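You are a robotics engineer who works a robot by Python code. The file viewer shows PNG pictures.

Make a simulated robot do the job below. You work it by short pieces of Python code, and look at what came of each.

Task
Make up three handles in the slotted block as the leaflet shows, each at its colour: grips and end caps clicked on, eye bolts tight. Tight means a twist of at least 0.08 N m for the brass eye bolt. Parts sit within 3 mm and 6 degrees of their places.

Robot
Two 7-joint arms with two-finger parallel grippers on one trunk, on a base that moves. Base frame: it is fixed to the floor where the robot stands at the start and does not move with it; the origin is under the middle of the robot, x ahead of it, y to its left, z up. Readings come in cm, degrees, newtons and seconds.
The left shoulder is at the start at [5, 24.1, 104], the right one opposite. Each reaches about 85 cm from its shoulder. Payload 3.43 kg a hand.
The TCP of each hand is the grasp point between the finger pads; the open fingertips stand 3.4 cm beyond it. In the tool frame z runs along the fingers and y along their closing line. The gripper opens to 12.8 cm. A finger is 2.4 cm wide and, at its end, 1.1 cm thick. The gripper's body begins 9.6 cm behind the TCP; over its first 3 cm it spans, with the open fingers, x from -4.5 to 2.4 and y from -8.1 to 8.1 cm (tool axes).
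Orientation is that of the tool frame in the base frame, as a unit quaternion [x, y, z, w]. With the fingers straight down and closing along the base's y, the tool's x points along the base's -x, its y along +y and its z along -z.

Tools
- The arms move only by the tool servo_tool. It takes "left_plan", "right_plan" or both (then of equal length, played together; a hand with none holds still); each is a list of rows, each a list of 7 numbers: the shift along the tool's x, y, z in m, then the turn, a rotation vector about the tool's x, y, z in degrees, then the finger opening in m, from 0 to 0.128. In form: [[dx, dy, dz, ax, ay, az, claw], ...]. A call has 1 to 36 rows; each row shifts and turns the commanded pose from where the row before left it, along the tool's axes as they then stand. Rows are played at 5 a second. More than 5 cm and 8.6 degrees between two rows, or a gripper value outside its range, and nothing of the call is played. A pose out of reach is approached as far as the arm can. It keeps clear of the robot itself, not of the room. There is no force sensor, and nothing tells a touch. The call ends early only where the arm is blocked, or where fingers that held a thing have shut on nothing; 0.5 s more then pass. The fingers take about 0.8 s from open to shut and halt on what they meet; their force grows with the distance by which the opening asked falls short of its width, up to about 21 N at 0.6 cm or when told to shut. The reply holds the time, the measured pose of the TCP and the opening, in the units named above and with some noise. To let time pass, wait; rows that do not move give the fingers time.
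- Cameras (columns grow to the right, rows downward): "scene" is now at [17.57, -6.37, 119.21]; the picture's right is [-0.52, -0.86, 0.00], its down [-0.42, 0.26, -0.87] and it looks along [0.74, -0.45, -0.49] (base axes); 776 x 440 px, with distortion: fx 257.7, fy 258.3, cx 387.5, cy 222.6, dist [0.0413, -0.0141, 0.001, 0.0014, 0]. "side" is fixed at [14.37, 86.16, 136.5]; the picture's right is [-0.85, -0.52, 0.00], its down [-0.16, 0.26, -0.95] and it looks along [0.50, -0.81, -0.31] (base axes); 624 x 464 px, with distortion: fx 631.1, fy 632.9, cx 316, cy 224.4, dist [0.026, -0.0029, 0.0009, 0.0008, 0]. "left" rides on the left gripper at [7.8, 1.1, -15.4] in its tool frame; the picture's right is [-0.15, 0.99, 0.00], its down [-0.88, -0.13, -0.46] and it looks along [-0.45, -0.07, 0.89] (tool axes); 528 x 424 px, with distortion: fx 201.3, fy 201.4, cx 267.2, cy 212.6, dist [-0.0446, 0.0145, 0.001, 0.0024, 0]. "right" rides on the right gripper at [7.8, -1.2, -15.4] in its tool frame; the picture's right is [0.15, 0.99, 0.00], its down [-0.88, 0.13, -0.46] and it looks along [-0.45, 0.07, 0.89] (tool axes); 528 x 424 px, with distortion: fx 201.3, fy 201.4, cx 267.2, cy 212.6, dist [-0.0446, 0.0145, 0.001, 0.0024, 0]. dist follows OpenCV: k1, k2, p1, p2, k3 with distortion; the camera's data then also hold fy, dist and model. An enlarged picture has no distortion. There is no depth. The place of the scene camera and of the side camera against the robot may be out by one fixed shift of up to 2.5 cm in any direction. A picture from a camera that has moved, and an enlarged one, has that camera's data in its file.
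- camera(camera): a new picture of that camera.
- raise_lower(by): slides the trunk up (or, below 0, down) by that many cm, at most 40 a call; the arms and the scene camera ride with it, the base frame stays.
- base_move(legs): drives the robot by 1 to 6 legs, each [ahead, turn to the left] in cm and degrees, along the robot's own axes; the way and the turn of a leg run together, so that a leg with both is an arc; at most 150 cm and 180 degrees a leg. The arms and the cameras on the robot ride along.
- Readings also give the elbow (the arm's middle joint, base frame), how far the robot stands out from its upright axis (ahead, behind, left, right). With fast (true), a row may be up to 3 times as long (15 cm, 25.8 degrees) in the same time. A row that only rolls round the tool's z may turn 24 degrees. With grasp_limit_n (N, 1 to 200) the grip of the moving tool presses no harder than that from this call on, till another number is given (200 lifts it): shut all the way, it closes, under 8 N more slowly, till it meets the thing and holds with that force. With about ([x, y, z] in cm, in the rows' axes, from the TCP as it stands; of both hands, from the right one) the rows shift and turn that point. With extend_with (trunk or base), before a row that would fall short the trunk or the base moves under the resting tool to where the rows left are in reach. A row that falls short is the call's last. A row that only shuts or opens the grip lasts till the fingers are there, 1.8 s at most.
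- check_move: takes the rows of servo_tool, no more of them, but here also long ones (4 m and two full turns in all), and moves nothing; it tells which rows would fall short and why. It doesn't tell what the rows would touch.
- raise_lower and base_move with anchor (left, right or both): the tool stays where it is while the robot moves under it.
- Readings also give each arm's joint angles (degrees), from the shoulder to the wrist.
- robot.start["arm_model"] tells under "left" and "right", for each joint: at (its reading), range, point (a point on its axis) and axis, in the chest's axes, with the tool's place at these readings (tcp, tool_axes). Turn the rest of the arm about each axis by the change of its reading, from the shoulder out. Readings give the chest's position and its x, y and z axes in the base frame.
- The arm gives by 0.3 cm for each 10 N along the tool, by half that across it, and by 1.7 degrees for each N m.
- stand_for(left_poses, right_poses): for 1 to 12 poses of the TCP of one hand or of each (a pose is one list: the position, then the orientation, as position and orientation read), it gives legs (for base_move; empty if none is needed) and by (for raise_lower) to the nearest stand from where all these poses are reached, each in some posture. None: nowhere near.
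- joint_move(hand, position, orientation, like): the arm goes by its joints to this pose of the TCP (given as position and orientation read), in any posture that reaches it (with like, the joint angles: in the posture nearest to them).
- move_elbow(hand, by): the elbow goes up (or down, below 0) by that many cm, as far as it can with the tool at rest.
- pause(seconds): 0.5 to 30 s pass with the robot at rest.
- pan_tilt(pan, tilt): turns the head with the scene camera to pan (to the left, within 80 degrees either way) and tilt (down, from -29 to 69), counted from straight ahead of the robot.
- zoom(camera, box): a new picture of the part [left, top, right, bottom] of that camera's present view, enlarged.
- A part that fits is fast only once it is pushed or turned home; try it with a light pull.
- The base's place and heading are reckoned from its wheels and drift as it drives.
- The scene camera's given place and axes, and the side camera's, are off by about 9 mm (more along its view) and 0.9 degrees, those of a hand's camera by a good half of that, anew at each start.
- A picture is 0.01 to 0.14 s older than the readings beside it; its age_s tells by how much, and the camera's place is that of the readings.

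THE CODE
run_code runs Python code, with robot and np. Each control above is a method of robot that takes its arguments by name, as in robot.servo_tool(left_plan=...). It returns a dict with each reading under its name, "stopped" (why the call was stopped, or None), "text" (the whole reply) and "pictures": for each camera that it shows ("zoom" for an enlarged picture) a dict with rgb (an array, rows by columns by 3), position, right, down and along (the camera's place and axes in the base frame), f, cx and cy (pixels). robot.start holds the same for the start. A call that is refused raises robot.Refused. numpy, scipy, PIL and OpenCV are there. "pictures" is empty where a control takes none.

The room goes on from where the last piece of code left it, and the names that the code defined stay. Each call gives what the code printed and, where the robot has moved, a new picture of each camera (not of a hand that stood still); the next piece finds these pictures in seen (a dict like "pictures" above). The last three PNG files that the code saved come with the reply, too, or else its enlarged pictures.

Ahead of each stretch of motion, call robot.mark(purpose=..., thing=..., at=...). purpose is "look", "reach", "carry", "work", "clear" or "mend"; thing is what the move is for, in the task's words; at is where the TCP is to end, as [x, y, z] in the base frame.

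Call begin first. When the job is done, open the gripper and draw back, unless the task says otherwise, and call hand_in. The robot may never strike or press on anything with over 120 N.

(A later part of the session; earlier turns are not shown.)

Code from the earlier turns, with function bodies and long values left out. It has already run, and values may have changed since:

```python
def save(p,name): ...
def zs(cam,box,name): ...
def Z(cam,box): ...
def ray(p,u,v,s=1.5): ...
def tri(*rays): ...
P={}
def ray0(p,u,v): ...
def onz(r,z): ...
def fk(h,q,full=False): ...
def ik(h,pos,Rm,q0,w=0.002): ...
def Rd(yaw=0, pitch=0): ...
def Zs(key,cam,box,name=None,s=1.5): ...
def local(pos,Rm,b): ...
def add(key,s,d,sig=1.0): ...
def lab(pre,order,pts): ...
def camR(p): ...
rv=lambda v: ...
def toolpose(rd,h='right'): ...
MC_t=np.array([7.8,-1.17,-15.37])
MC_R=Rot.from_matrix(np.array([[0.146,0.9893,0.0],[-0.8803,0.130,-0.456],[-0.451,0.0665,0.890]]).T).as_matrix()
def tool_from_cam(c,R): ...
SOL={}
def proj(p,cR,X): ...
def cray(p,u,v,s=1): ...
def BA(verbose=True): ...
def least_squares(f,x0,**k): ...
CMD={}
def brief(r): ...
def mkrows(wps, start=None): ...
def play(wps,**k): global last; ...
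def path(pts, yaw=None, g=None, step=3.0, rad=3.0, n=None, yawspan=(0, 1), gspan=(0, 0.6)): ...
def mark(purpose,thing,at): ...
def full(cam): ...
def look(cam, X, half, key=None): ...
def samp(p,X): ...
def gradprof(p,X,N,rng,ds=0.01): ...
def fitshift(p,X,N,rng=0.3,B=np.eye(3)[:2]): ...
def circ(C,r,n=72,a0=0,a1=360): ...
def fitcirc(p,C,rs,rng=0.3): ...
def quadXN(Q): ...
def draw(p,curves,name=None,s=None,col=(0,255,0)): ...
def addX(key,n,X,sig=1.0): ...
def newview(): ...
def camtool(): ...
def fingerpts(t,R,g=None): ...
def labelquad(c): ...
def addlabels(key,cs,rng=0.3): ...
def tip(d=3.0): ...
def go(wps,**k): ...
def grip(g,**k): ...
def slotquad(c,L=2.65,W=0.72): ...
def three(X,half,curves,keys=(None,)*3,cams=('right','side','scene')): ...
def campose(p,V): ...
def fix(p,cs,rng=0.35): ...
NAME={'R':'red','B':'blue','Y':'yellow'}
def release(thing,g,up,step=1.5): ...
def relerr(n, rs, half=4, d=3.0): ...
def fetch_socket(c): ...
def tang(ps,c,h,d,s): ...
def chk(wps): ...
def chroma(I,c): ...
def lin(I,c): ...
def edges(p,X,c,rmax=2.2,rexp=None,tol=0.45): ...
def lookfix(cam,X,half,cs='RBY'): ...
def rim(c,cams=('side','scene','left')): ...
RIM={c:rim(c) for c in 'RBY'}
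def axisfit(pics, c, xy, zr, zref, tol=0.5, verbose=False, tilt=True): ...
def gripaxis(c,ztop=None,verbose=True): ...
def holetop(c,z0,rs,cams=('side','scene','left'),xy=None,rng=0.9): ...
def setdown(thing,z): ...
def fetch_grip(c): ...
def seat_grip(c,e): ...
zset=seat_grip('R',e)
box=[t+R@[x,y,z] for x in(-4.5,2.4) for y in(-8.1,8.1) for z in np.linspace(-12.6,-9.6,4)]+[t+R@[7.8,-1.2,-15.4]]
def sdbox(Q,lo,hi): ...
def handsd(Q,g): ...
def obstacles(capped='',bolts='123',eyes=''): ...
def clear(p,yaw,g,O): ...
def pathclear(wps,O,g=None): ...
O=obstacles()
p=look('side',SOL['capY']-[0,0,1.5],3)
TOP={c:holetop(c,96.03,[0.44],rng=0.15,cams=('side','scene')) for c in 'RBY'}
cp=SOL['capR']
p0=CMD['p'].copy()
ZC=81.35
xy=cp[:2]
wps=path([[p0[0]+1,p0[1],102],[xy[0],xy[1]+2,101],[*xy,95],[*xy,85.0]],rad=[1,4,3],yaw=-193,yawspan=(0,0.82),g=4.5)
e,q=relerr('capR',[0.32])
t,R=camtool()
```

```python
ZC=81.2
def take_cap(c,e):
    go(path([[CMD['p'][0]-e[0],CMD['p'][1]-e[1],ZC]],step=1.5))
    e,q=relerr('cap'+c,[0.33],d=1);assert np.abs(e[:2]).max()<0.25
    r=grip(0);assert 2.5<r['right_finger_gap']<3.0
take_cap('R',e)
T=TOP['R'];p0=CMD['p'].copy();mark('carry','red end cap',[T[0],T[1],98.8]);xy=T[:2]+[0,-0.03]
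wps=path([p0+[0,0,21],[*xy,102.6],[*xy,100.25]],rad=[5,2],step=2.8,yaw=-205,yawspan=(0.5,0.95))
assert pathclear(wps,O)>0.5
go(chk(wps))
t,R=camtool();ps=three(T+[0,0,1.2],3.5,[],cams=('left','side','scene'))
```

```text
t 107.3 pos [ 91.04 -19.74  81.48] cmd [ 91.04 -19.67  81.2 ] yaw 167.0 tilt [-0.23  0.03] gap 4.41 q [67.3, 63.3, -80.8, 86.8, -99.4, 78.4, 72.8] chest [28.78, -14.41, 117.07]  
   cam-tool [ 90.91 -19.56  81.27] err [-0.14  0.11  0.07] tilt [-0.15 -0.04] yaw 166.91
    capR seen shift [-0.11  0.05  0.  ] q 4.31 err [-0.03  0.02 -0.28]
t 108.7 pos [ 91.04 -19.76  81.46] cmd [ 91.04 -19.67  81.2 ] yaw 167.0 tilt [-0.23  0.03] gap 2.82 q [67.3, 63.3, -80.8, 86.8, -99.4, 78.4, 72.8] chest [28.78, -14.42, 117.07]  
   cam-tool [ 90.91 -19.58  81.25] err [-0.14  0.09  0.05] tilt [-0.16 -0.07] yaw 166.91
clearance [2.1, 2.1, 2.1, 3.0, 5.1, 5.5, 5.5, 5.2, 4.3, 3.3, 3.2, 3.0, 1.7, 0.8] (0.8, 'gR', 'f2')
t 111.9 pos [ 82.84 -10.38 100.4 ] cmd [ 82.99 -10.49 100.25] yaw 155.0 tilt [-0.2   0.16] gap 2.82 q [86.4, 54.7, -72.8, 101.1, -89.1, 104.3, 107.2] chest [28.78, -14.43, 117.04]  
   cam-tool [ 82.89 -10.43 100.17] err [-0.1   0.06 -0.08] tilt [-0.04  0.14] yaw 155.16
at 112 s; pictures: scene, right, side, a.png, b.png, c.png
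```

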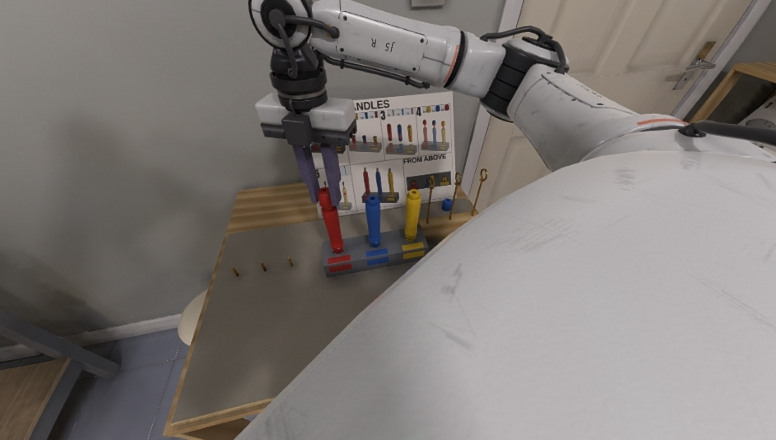

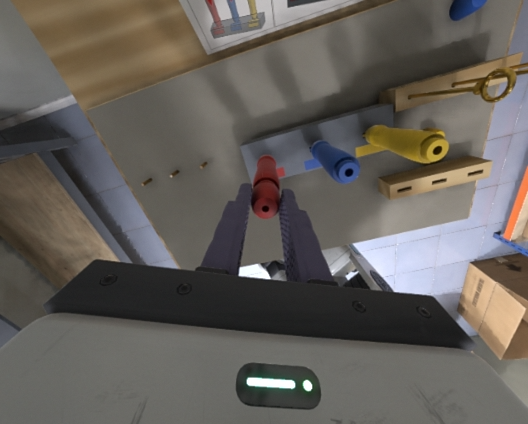

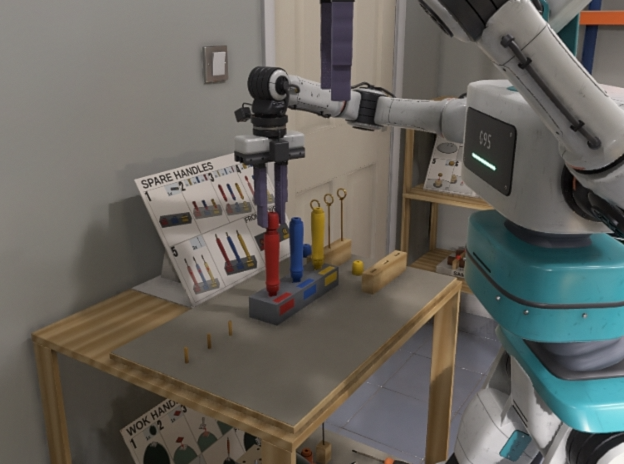

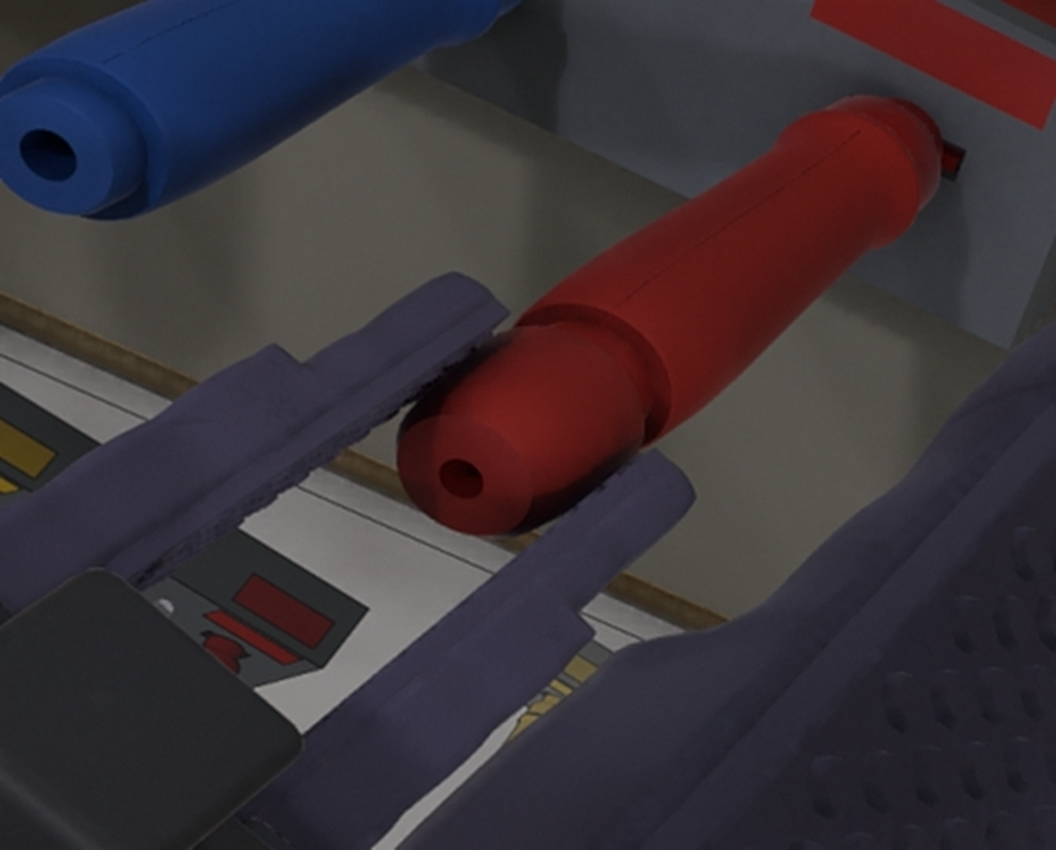

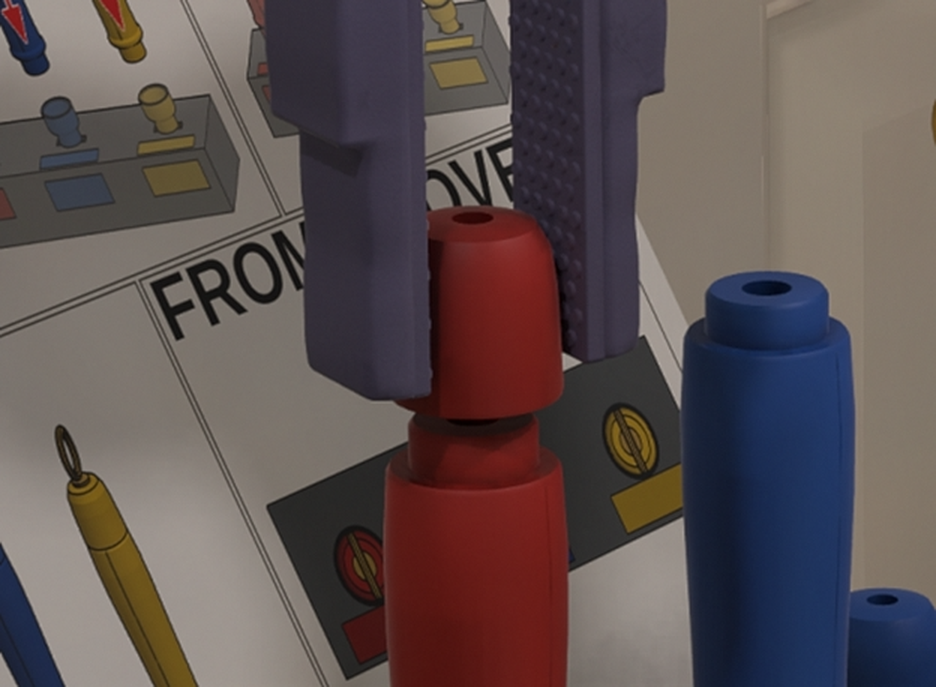

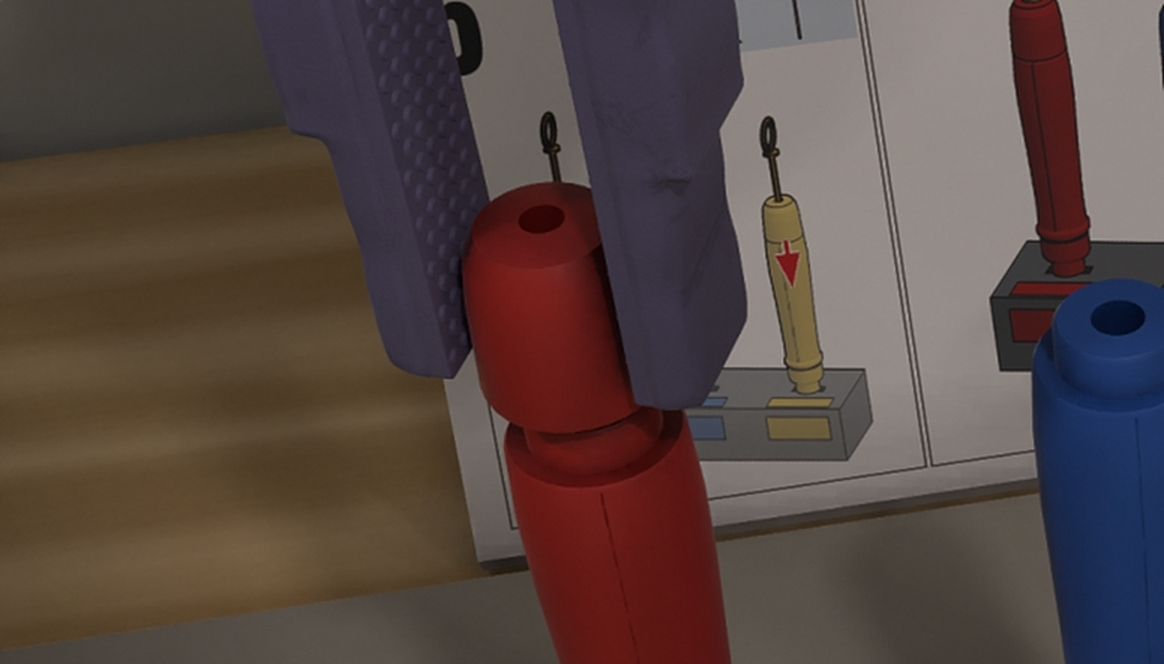

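```python
def capmeas(c):
    H=holetop(c,CMD['p'][2]-0.7,[0.33],rng=0.3,xy=TOP[c][:2]);rs=[]
    for cam,n in zip(('side','scene'),'bc'):
        B=H-[0,0,2.98];p=lookfix(cam,B,3.5,c);o=campose(p,SOL)[0];az=np.degrees(np.arctan2(*(o-B)[[1,0]]))
        X,N=circ(B,1.41,50,az-75,az+75);d,q=fitshift(p,X,N,0.2);print('   rim',cam,d,round(q,2));rs.append((o,(B+d-o)/np.linalg.norm(B+d-o)))
        draw(p,[X[::3]+d,circ(H,0.33,10)[0],circ(TOP[c],1.03,24)[0]],n+'.png')
    B,e=tri(*rs);print('   cap top err',H-TOP[c],'bottom err',B-TOP[c],np.round(e,2));return H,B
H,B=capmeas('R')
```

```text
fix scene [ 0.01 -0.03 -0.  ] 3.78
   fix left [-0.02 -0.   -0.  ] 2.97
   top R [ 82.76 -10.35  99.77] [0.14 0.13 0.03]
   rim side [-0.15  0.2   0.  ] 1.19
   fix scene [ 0.01 -0.03 -0.  ] 3.78
   rim scene [-0.19 -0.06 -0.  ] 2.29
   cap top err [-0.23  0.11  3.73] bottom err [-0.23  0.06  0.63] [0.03 0.03]
at 112 s; pictures: b.png, c.png
```

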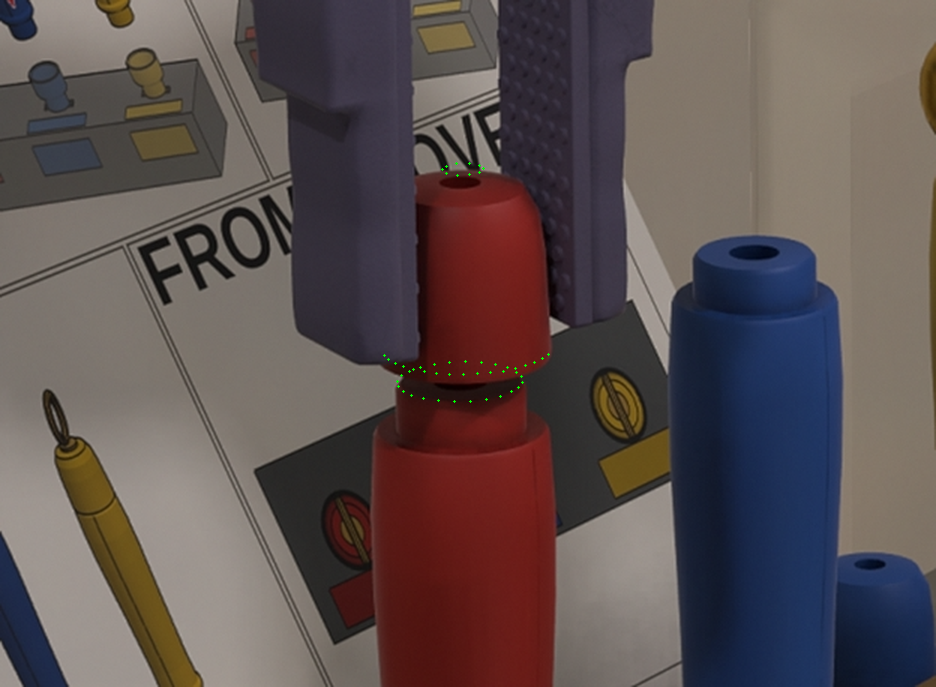

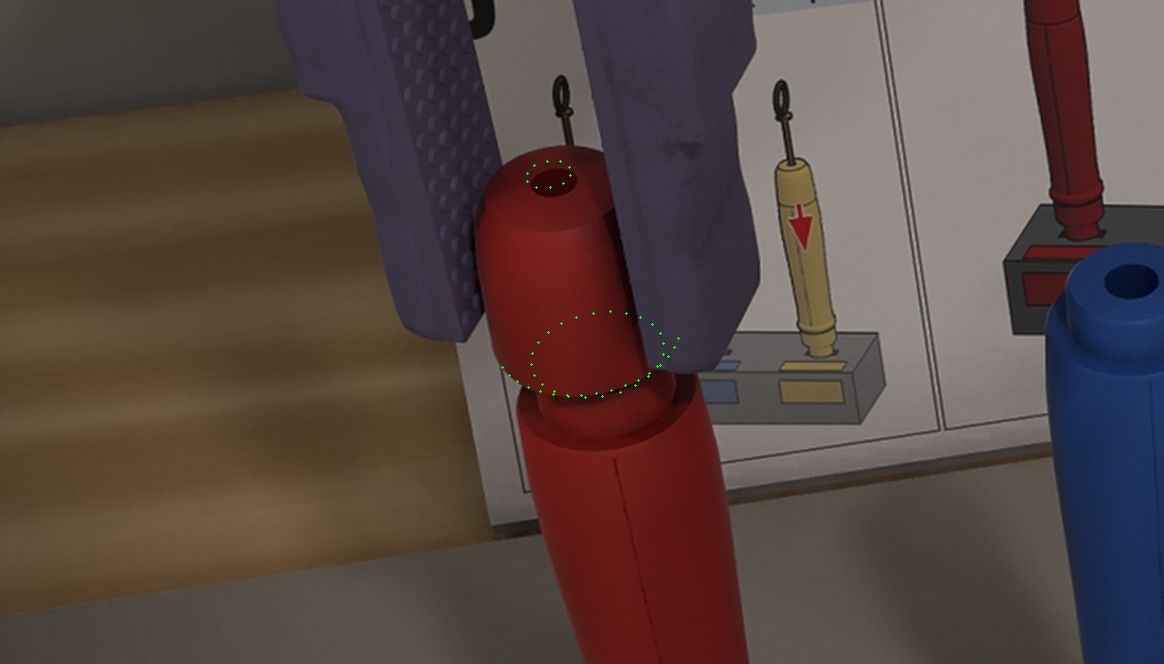

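```python
CW={'R':np.array([1,0,0.]),'B':np.array([0,0.3,0.7]),'Y':np.array([.5,.5,0])}
def findhole(p,C0,r,c,rl=0.4,rv_=0.5):
    o=campose(p,SOL)[0];v=(C0-o)/np.linalg.norm(C0-o);L=np.array([-v[1],v[0],0]);L/=np.linalg.norm(L);U=np.cross(v,L)
    _,N=circ(C0,r,24);best=C0
    for ra,rb,st in((rl,rv_,0.04),(0.05,0.05,0.007)):
        a,b=np.meshgrid(np.arange(-ra,ra+1e-6,st),np.arange(-rb,rb+1e-6,st));Cs=best+a.reshape(-1,1)*L+b.reshape(-1,1)*U
        Ii=samp(p,Cs[:,None]+N*(r-0.07))@CW[c];Io=samp(p,Cs[:,None]+N*(r+0.07))@CW[c];d=Io-Ii
        sc=(np.sign(d)*np.sqrt(np.abs(d))).mean(1)+0.3*np.sort(d,1)[:,:8].mean(1);best=Cs[sc.argmax()]
    return (o,(best-o)/np.linalg.norm(best-o)),sc.max()
QUIET=True
_fix=fix
def fix(p,cs,rng=0.35):
    import io,contextlib
    with contextlib.redirect_stdout(io.StringIO()): d=_fix(p,cs,rng)
    if np.abs(d).max()>0.08: print('   fix',p['cam'],d)
    return d
def holetop(c,z0,rs,cams=('side','scene','left'),xy=None,rng=0.5):
    C0=np.array([*(RIM[c][:2] if xy is None else xy),z0]);o=[findhole(lookfix(cam,C0,3,c),C0,rs[0],c,0.45,rng+0.15) for cam in cams]
    X,e=tri(*[a for a,b in o]);print('   top',c,X,np.round(e,2),np.round([b for a,b in o],1));return X
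H,B=capmeas('R')
```

```text
top R [ 82.87 -10.39  99.55] [0.02 0.01 0.03] [12.2 12.8 12.9]
   rim side [-0.08  0.1   0.  ] 1.97
   rim scene [-0.05  0.02  0.  ] 1.83
   cap top err [-0.12  0.07  3.51] bottom err [-0.14  0.09  0.5 ] [0. 0.]
at 112 s; pictures: b.png, c.png
```

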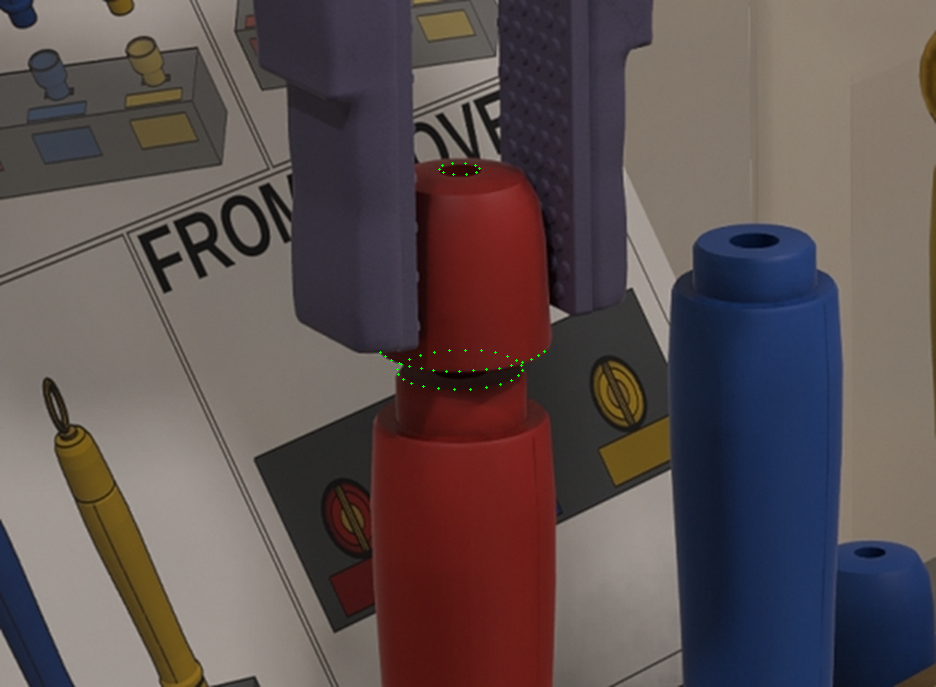

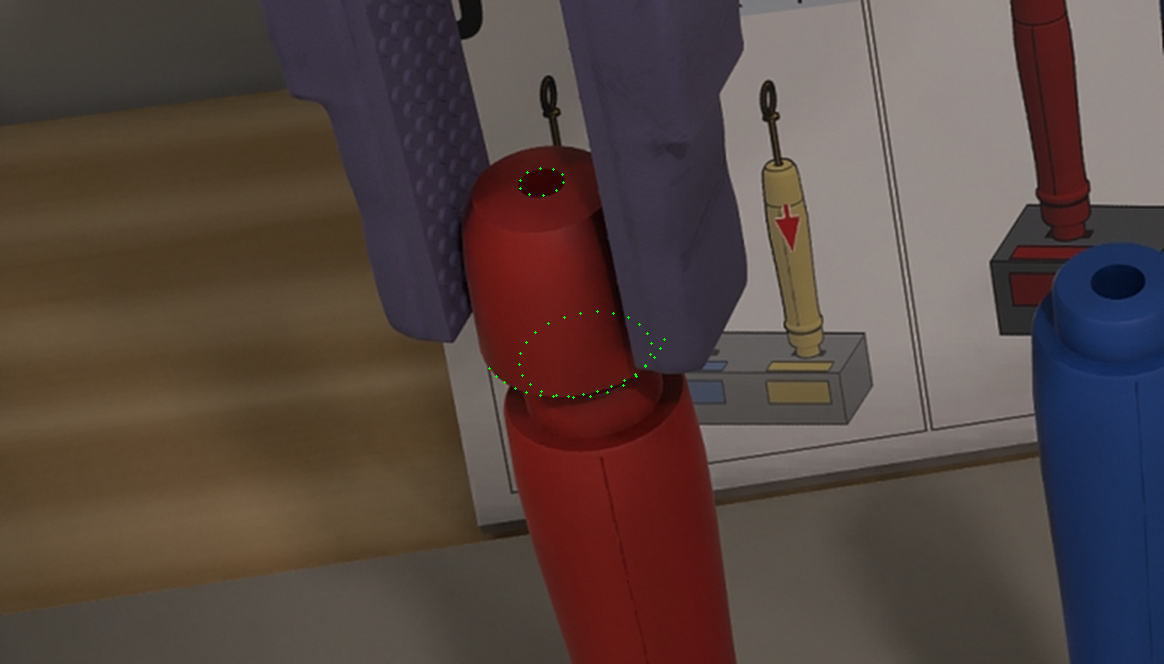

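```python
def seat_cap(c,H,B):
    th=NAME[c]+' end cap';e=(H+B)/2-TOP[c];dz=H[2]-CMD['p'][2]
    p0=CMD['p']-[e[0],e[1],0];zc=98.27-dz
    go(path([p0-[0,0,0.2],[p0[0],p0[1],zc]],step=0.35,rad=0.15))
    T1=holetop(c,98.5,[0.33],rng=0.6);draw(look('side',TOP[c],3),[],'a.png');assert T1[2]<98.6
    mark('work',th,[p0[0],p0[1],zc-0.8]);go(path([[p0[0],p0[1],zc-0.8]],n=4))
    T2=holetop(c,98.25,[0.33],rng=0.3)
    mark('work',th,[p0[0],p0[1],zc+0.45]);go(path([[p0[0],p0[1],zc+0.45]],n=4))
    T3=holetop(c,98.7,[0.33],rng=0.3)
    draw(look('side',TOP[c]-[0,0,5.5],9.5),[],'b.png');draw(look('side',TOP[c],3),[],'c.png')
    return CMD['p'][2]-(T3[2]-T2[2])-0.12
zset=seat_cap('R',H,B)
```

```text
t 113.4 pos [ 82.97 -10.59  99.05] cmd [ 83.13 -10.56  98.97] yaw 155.2 tilt [-0.22  0.05] gap 2.82 q [85.1, 55.2, -73.3, 101.3, -90.2, 102.9, 106.6] chest [28.77, -14.42, 117.04]  
   cam-tool [ 82.88 -10.51  99.01] err [-0.25  0.05  0.04] tilt [-0.16  0.08] yaw 155.16
   top R [ 83.04 -10.49  98.3 ] [0.02 0.03 0.03] [12.4 12.5 13. ]
t 114.5 pos [ 83.02 -10.58  99.04] cmd [ 83.13 -10.56  98.17] yaw 155.2 tilt [0.19 0.31] gap 2.82 q [84.8, 55.1, -73.3, 101.2, -90.5, 102.6, 106.6] chest [28.56, -14.52, 117.05]  
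   cam-tool [ 82.88 -10.42  98.98] err [-0.25  0.14  0.81] tilt [0.05 0.23] yaw 155.22
   top R [ 83.07 -10.39  98.26] [0.02 0.02 0.04] [12.7 12.7 14. ]
t 115.7 pos [ 83.15 -10.46  99.36] cmd [ 83.13 -10.56  99.42] yaw 155.2 tilt [-0.06  0.25] gap 2.82 q [85.3, 55.1, -72.9, 101.3, -90.0, 103.3, 106.7] chest [28.85, -14.43, 117.08]  
   cam-tool [ 82.93 -10.43  99.42] err [-0.19  0.13 -0.  ] tilt [-0.1   0.22] yaw 155.19
   top R [ 83.08 -10.43  98.68] [0.02 0.02 0.03] [13.  12.7 13.5]
at 116 s; pictures: scene, right, side, a.png, b.png, c.png
```

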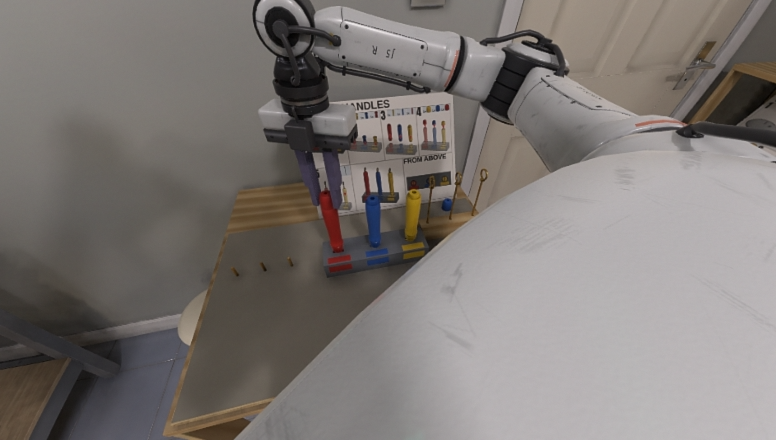

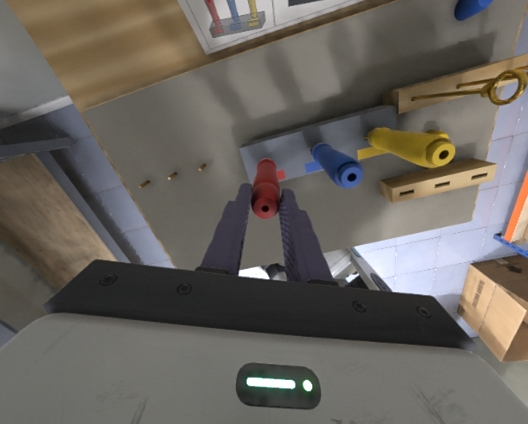

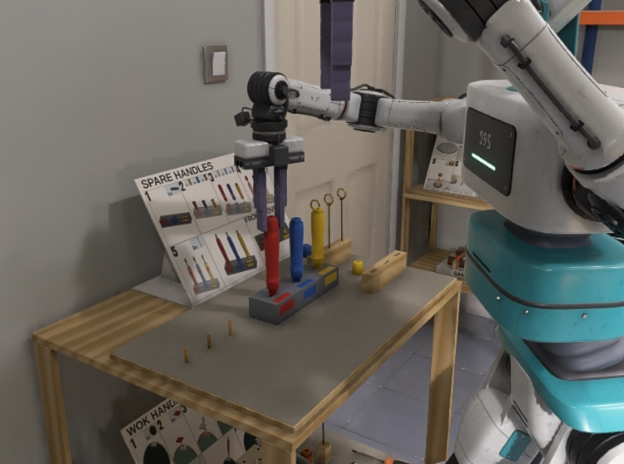

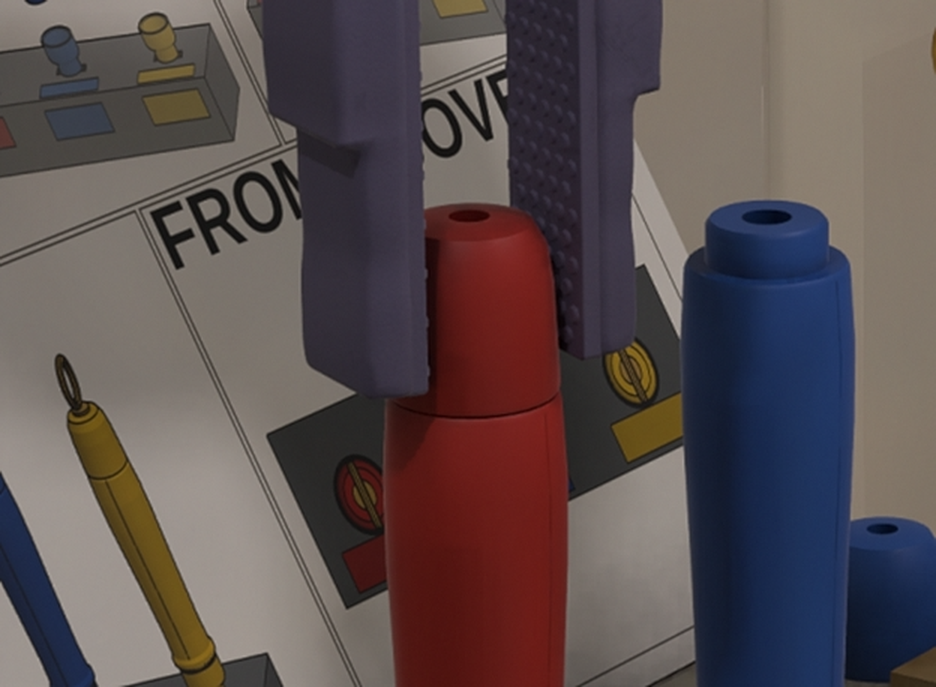

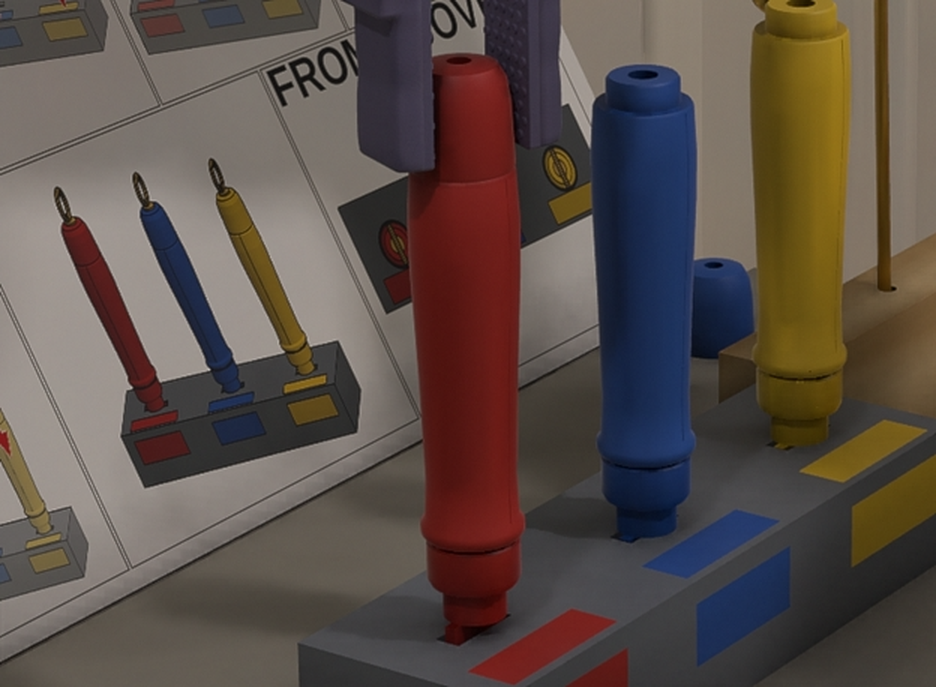

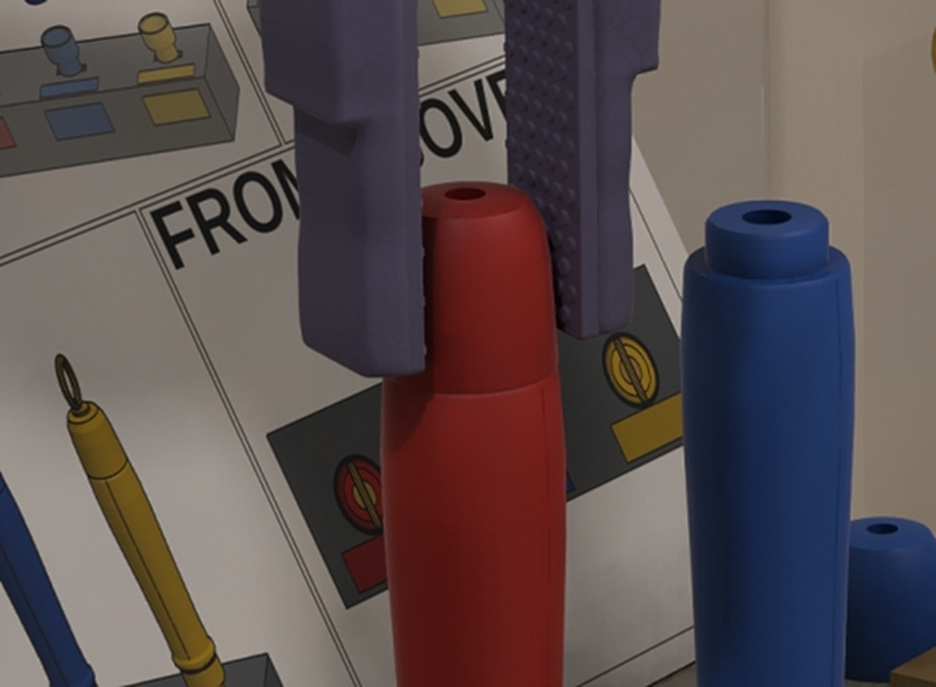

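```python
setdown('red end cap',zset)
release('red end cap',4.5,3.6,step=2)
O=obstacles('R')
cp=SOL['capB'];p0=CMD['p'].copy()
mark('reach','blue end cap',[cp[0],cp[1],ZC]);xy=cp[:2]
wps=path([[p0[0]+0.3,p0[1],104],[93,-20,103],[*xy,98],[*xy,85.0]],rad=[1.5,6,5],yaw=-183,step=3.3)
assert pathclear(wps,O)>1.0
go(chk(wps))
e,q=relerr('capB',[0.33])
t,R=camtool();draw(look('right',cp,6),[circ(cp,0.32,12)[0]],'a.png')
draw(look('side',t+[0,0,8],14),[],'c.png')
for c in 'BY': TOP[c]=holetop(c,96.03,[0.44],rng=0.1)
```

```text
t 116.4 pos [ 83.04 -10.66  99.08] cmd [ 83.13 -10.56  98.88] yaw 155.2 tilt [-0.04  0.36] gap 2.82 q [84.8, 55.4, -73.1, 101.5, -90.3, 102.7, 106.6] chest [28.83, -14.43, 117.09]  
   cam-tool [ 82.93 -10.49  99.09] err [-0.2   0.07  0.22] tilt [-0.    0.35] yaw 155.23
t 118.3 pos [ 82.89 -10.52 102.45] cmd [ 83.13 -10.56 102.48] yaw 155.2 tilt [-0.16 -0.2 ] gap 4.52 q [89.9, 54.3, -73.8, 99.8, -87.1, 106.0, 106.8] chest [28.78, -14.43, 117.27]  
   cam-tool [ 82.95 -10.57 102.54] err [-0.18 -0.01  0.07] tilt [-0.13 -0.09] yaw 155.26
clearance [1.7, 2.1, 2.7, 4.5, 6.0, 7.5, 5.9, 4.5, 4.6, 4.8, 5.1, 5.5, 5.7, 5.9, 3.7, 2.8, 2.8] (1.7, 'gR', 'f2')
t 122.2 pos [ 95.19 -42.46  85.16] cmd [ 95.23 -42.52  85.  ] yaw 177.1 tilt [ 0.11 -0.  ] gap 4.52 q [71.7, 86.6, -85.9, 77.2, -87.8, 75.9, 29.4] chest [28.73, -14.44, 117.05]  
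   cam-tool [ 95.12 -42.46  85.23] err [-0.12  0.05  0.23] tilt [ 0.03 -0.08] yaw 177.01
    capB seen shift [-0.1  -0.04  0.  ] q 4.64 err [-0.02  0.09  1.67]
   top B [ 82.73 -18.95  96.03] [0.03 0.02 0.04] [17.4 21.1 21.6]
   top Y [ 82.56 -27.4   96.01] [0.   0.02 0.01] [19.5 26.2 27.7]
at 122 s; pictures: scene, right, side, a.png, c.png
```

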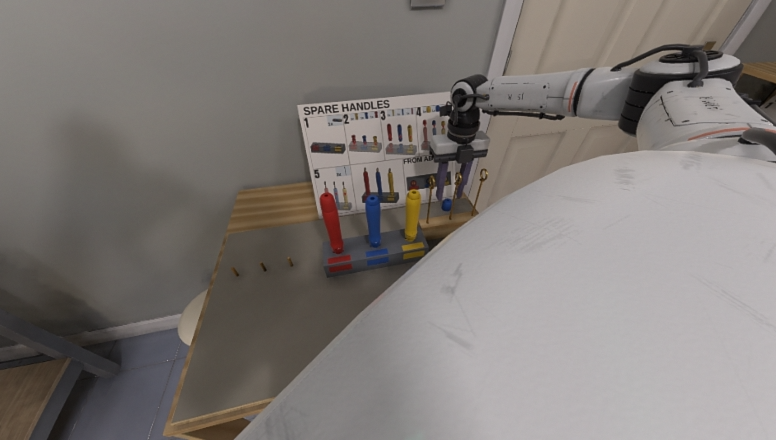

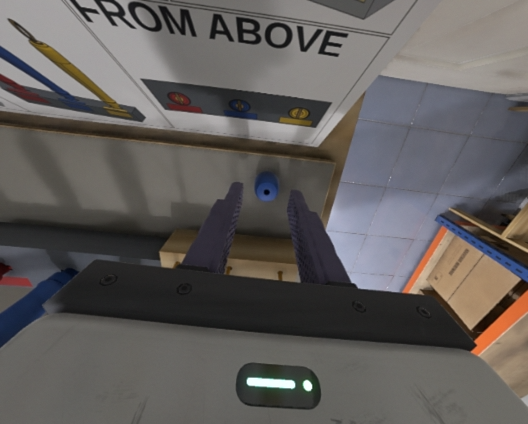

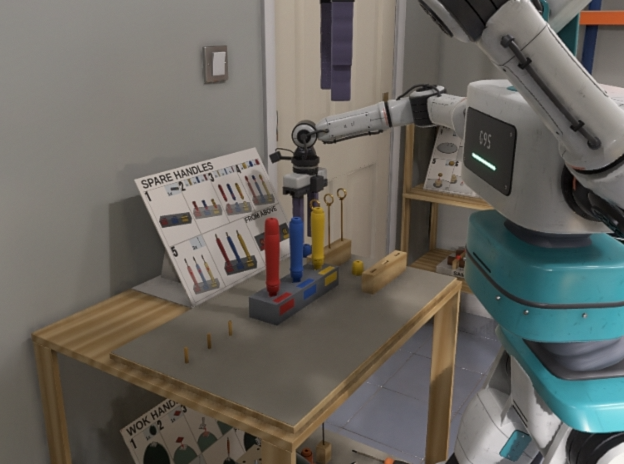

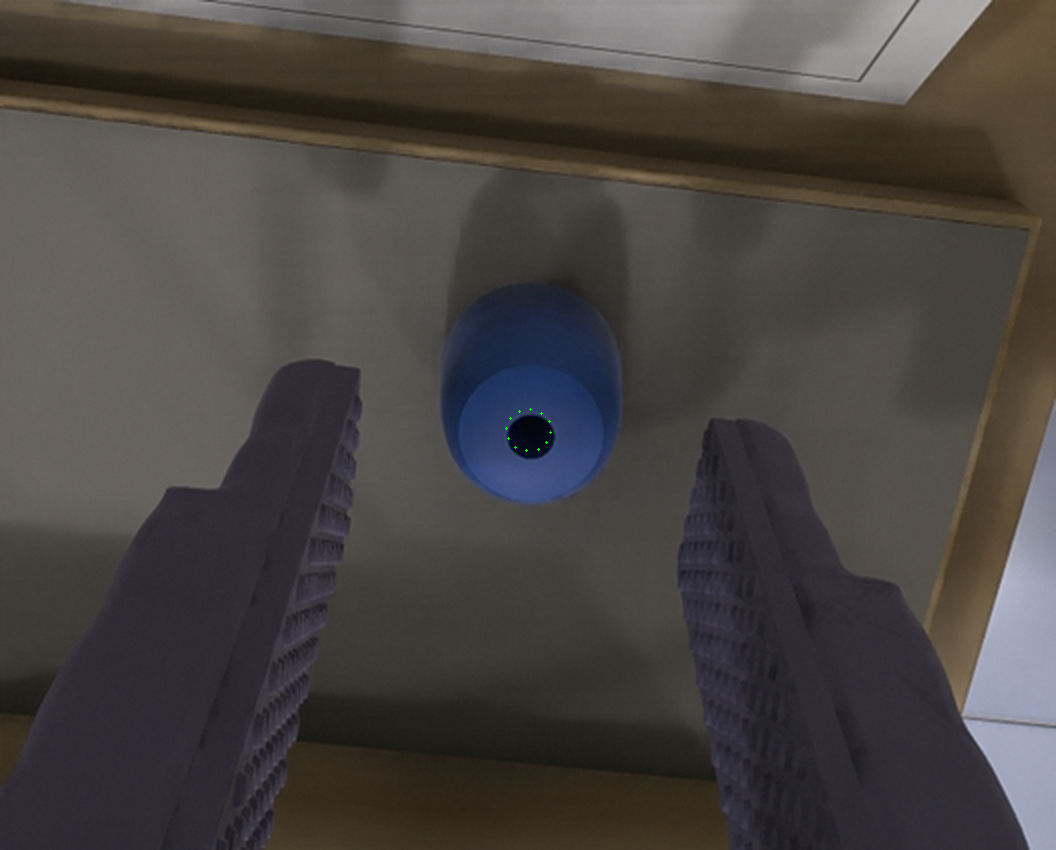

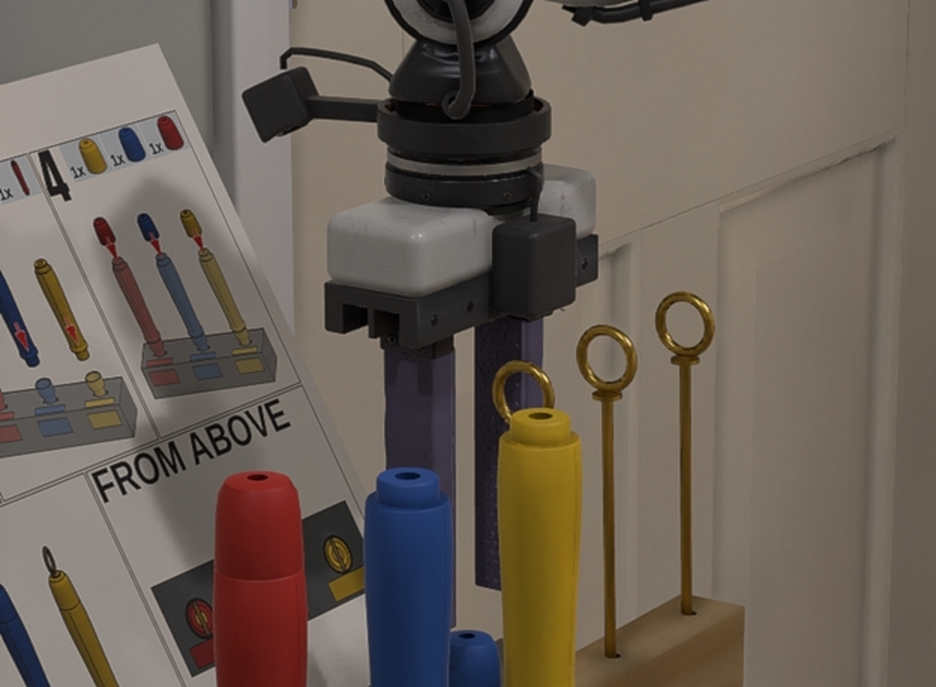

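```python
take_cap('B',e)
T=TOP['B'];p0=CMD['p'].copy();mark('carry','blue end cap',[T[0],T[1],98.9]);xy=T[:2]+[0,-0.02]
wps=path([p0+[0,0,20],[90,-26,103],[*xy,102.8],[*xy,100.3]],rad=[6,5,2],step=2.8,yaw=-34,yawspan=(0.22,0.98))
assert pathclear(wps,O)>0.5
go(chk(wps))
H,B=capmeas('B')
```

```text
t 123.7 pos [ 95.13 -42.46  81.2 ] cmd [ 95.25 -42.61  81.2 ] yaw 177.1 tilt [ 0.11 -0.  ] gap 4.52 q [67.4, 84.4, -88.1, 74.5, -86.5, 69.6, 28.6] chest [28.74, -14.43, 117.05]  
   cam-tool [ 95.2  -42.53  81.29] err [-0.06  0.08  0.09] tilt [0.09 0.  ] yaw 177.06
    capB seen shift [-0.01 -0.06  0.  ] q 4.87 err [-0.03  0.05 -0.27]
t 124.6 pos [ 95.18 -42.45  81.25] cmd [ 95.25 -42.61  81.2 ] yaw 177.1 tilt [ 0.11 -0.  ] gap 2.68 q [67.5, 84.4, -88.0, 74.4, -86.5, 69.7, 28.6] chest [28.74, -14.44, 117.05]  
   cam-tool [ 95.25 -42.52  81.34] err [-0.01  0.09  0.14] tilt [0.09 0.01] yaw 177.07
clearance [2.8, 2.8, 2.8, 3.0, 4.1, 5.7, 5.7, 5.3, 4.8, 4.4, 4.2, 4.3, 3.8, 3.2, 3.2, 3.6, 4.6, 4.1, 3.9, 3.8, 3.4, 2.9, 1.6, 0.9] (0.9, 'gB', 'f1')
t 129.9 pos [ 82.71 -18.97 100.29] cmd [ 82.73 -18.97 100.3 ] yaw -33.8 tilt [-0.12  0.4 ] gap 2.68 q [88.8, 70.9, -75.6, 110.1, -85.5, 102.3, -70.2] chest [28.73, -14.45, 117.02]  
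   cam-tool [ 82.66 -18.93 100.41] err [-0.07  0.04  0.11] tilt [-0.13  0.39] yaw -33.87
   top B [ 82.8  -18.98  99.58] [0.01 0.02 0.02] [11.6 10.1 10.1]
   rim side [-0.04  0.04  0.  ] 1.86
   rim scene [-0.06  0.06  0.  ] 1.95
   cap top err [ 0.07 -0.03  3.54] bottom err [0.01 0.03 0.57] [0.01 0.01]
at 130 s; pictures: scene, right, side, b.png, c.png
```

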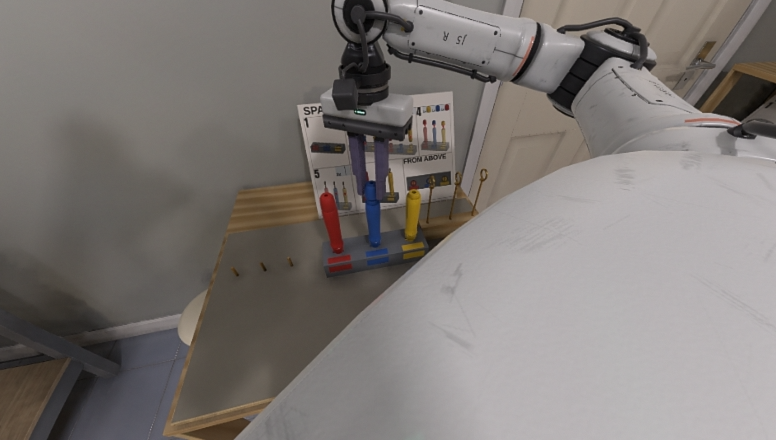

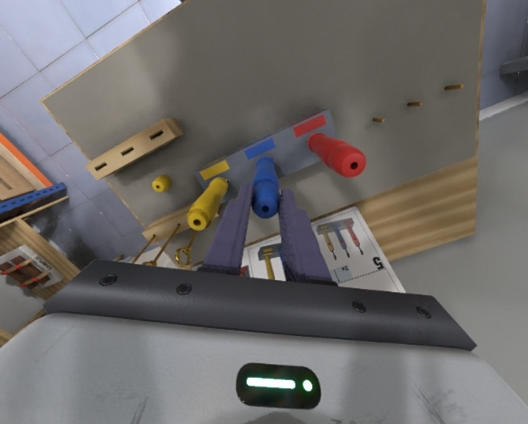

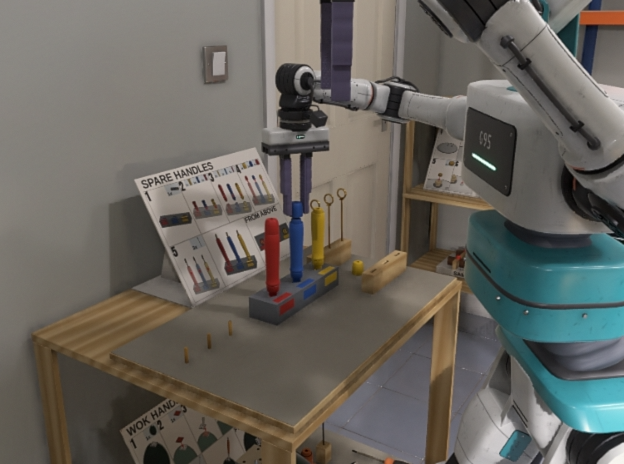

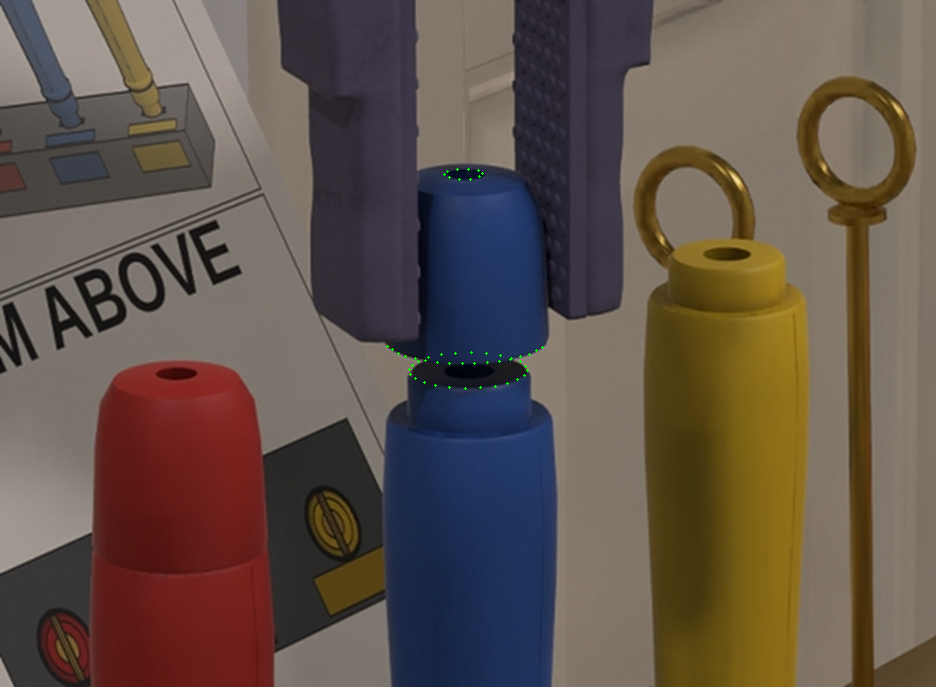

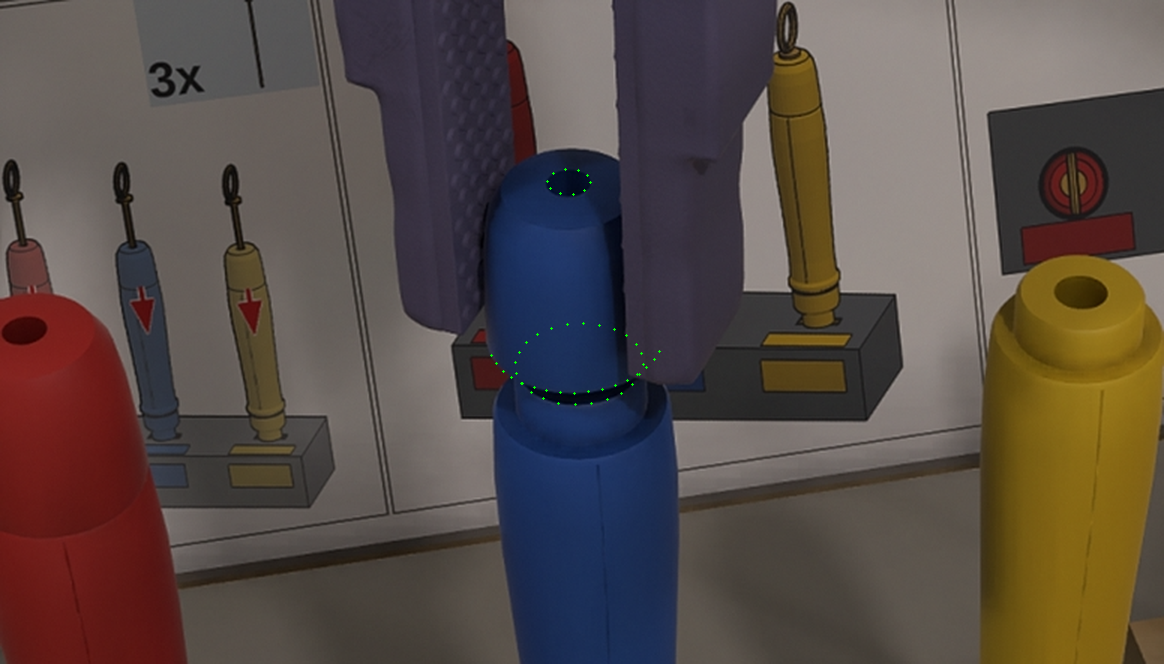

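```python
zset=seat_cap('B',H,B)
```

```text
t 131.4 pos [ 82.68 -18.81  99.08] cmd [ 82.69 -18.97  98.99] yaw -34.0 tilt [-0.15  0.29] gap 2.68 q [87.3, 71.1, -76.2, 110.8, -86.6, 100.7, -70.0] chest [28.73, -14.44, 117.02]  
   cam-tool [ 82.58 -18.79  99.17] err [-0.11  0.18  0.18] tilt [-0.06  0.27] yaw -33.99
   top B [ 82.71 -18.89  98.33] [0.02 0.02 0.03] [11.6 10.1 11.2]
t 132.4 pos [ 82.62 -18.94  99.11] cmd [ 82.69 -18.97  98.19] yaw -34.1 tilt [0.35 0.37] gap 2.68 q [87.0, 71.2, -76.1, 110.8, -87.0, 100.2, -70.0] chest [28.7, -14.4, 117.06]  
   cam-tool [ 82.61 -18.91  99.13] err [-0.08  0.06  0.94] tilt [0.29 0.32] yaw -34.01
   top B [ 82.76 -18.81  98.24] [0.02 0.03 0.04] [12.  10.2 10.5]
t 133.6 pos [ 82.68 -18.91  99.39] cmd [ 82.69 -18.97  99.44] yaw -34.0 tilt [0.1  0.33] gap 2.68 q [87.5, 71.1, -75.6, 110.8, -86.5, 101.1, -69.9] chest [28.91, -14.51, 117.01]  
   cam-tool [ 82.73 -18.97  99.43] err [ 0.04 -0.   -0.01] tilt [0.01 0.32] yaw -34.02
   top B [ 82.79 -18.9   98.69] [0.02 0.02 0.03] [11.6 10.3 10.6]
at 134 s; pictures: scene, right, side, a.png, b.png, c.png
```

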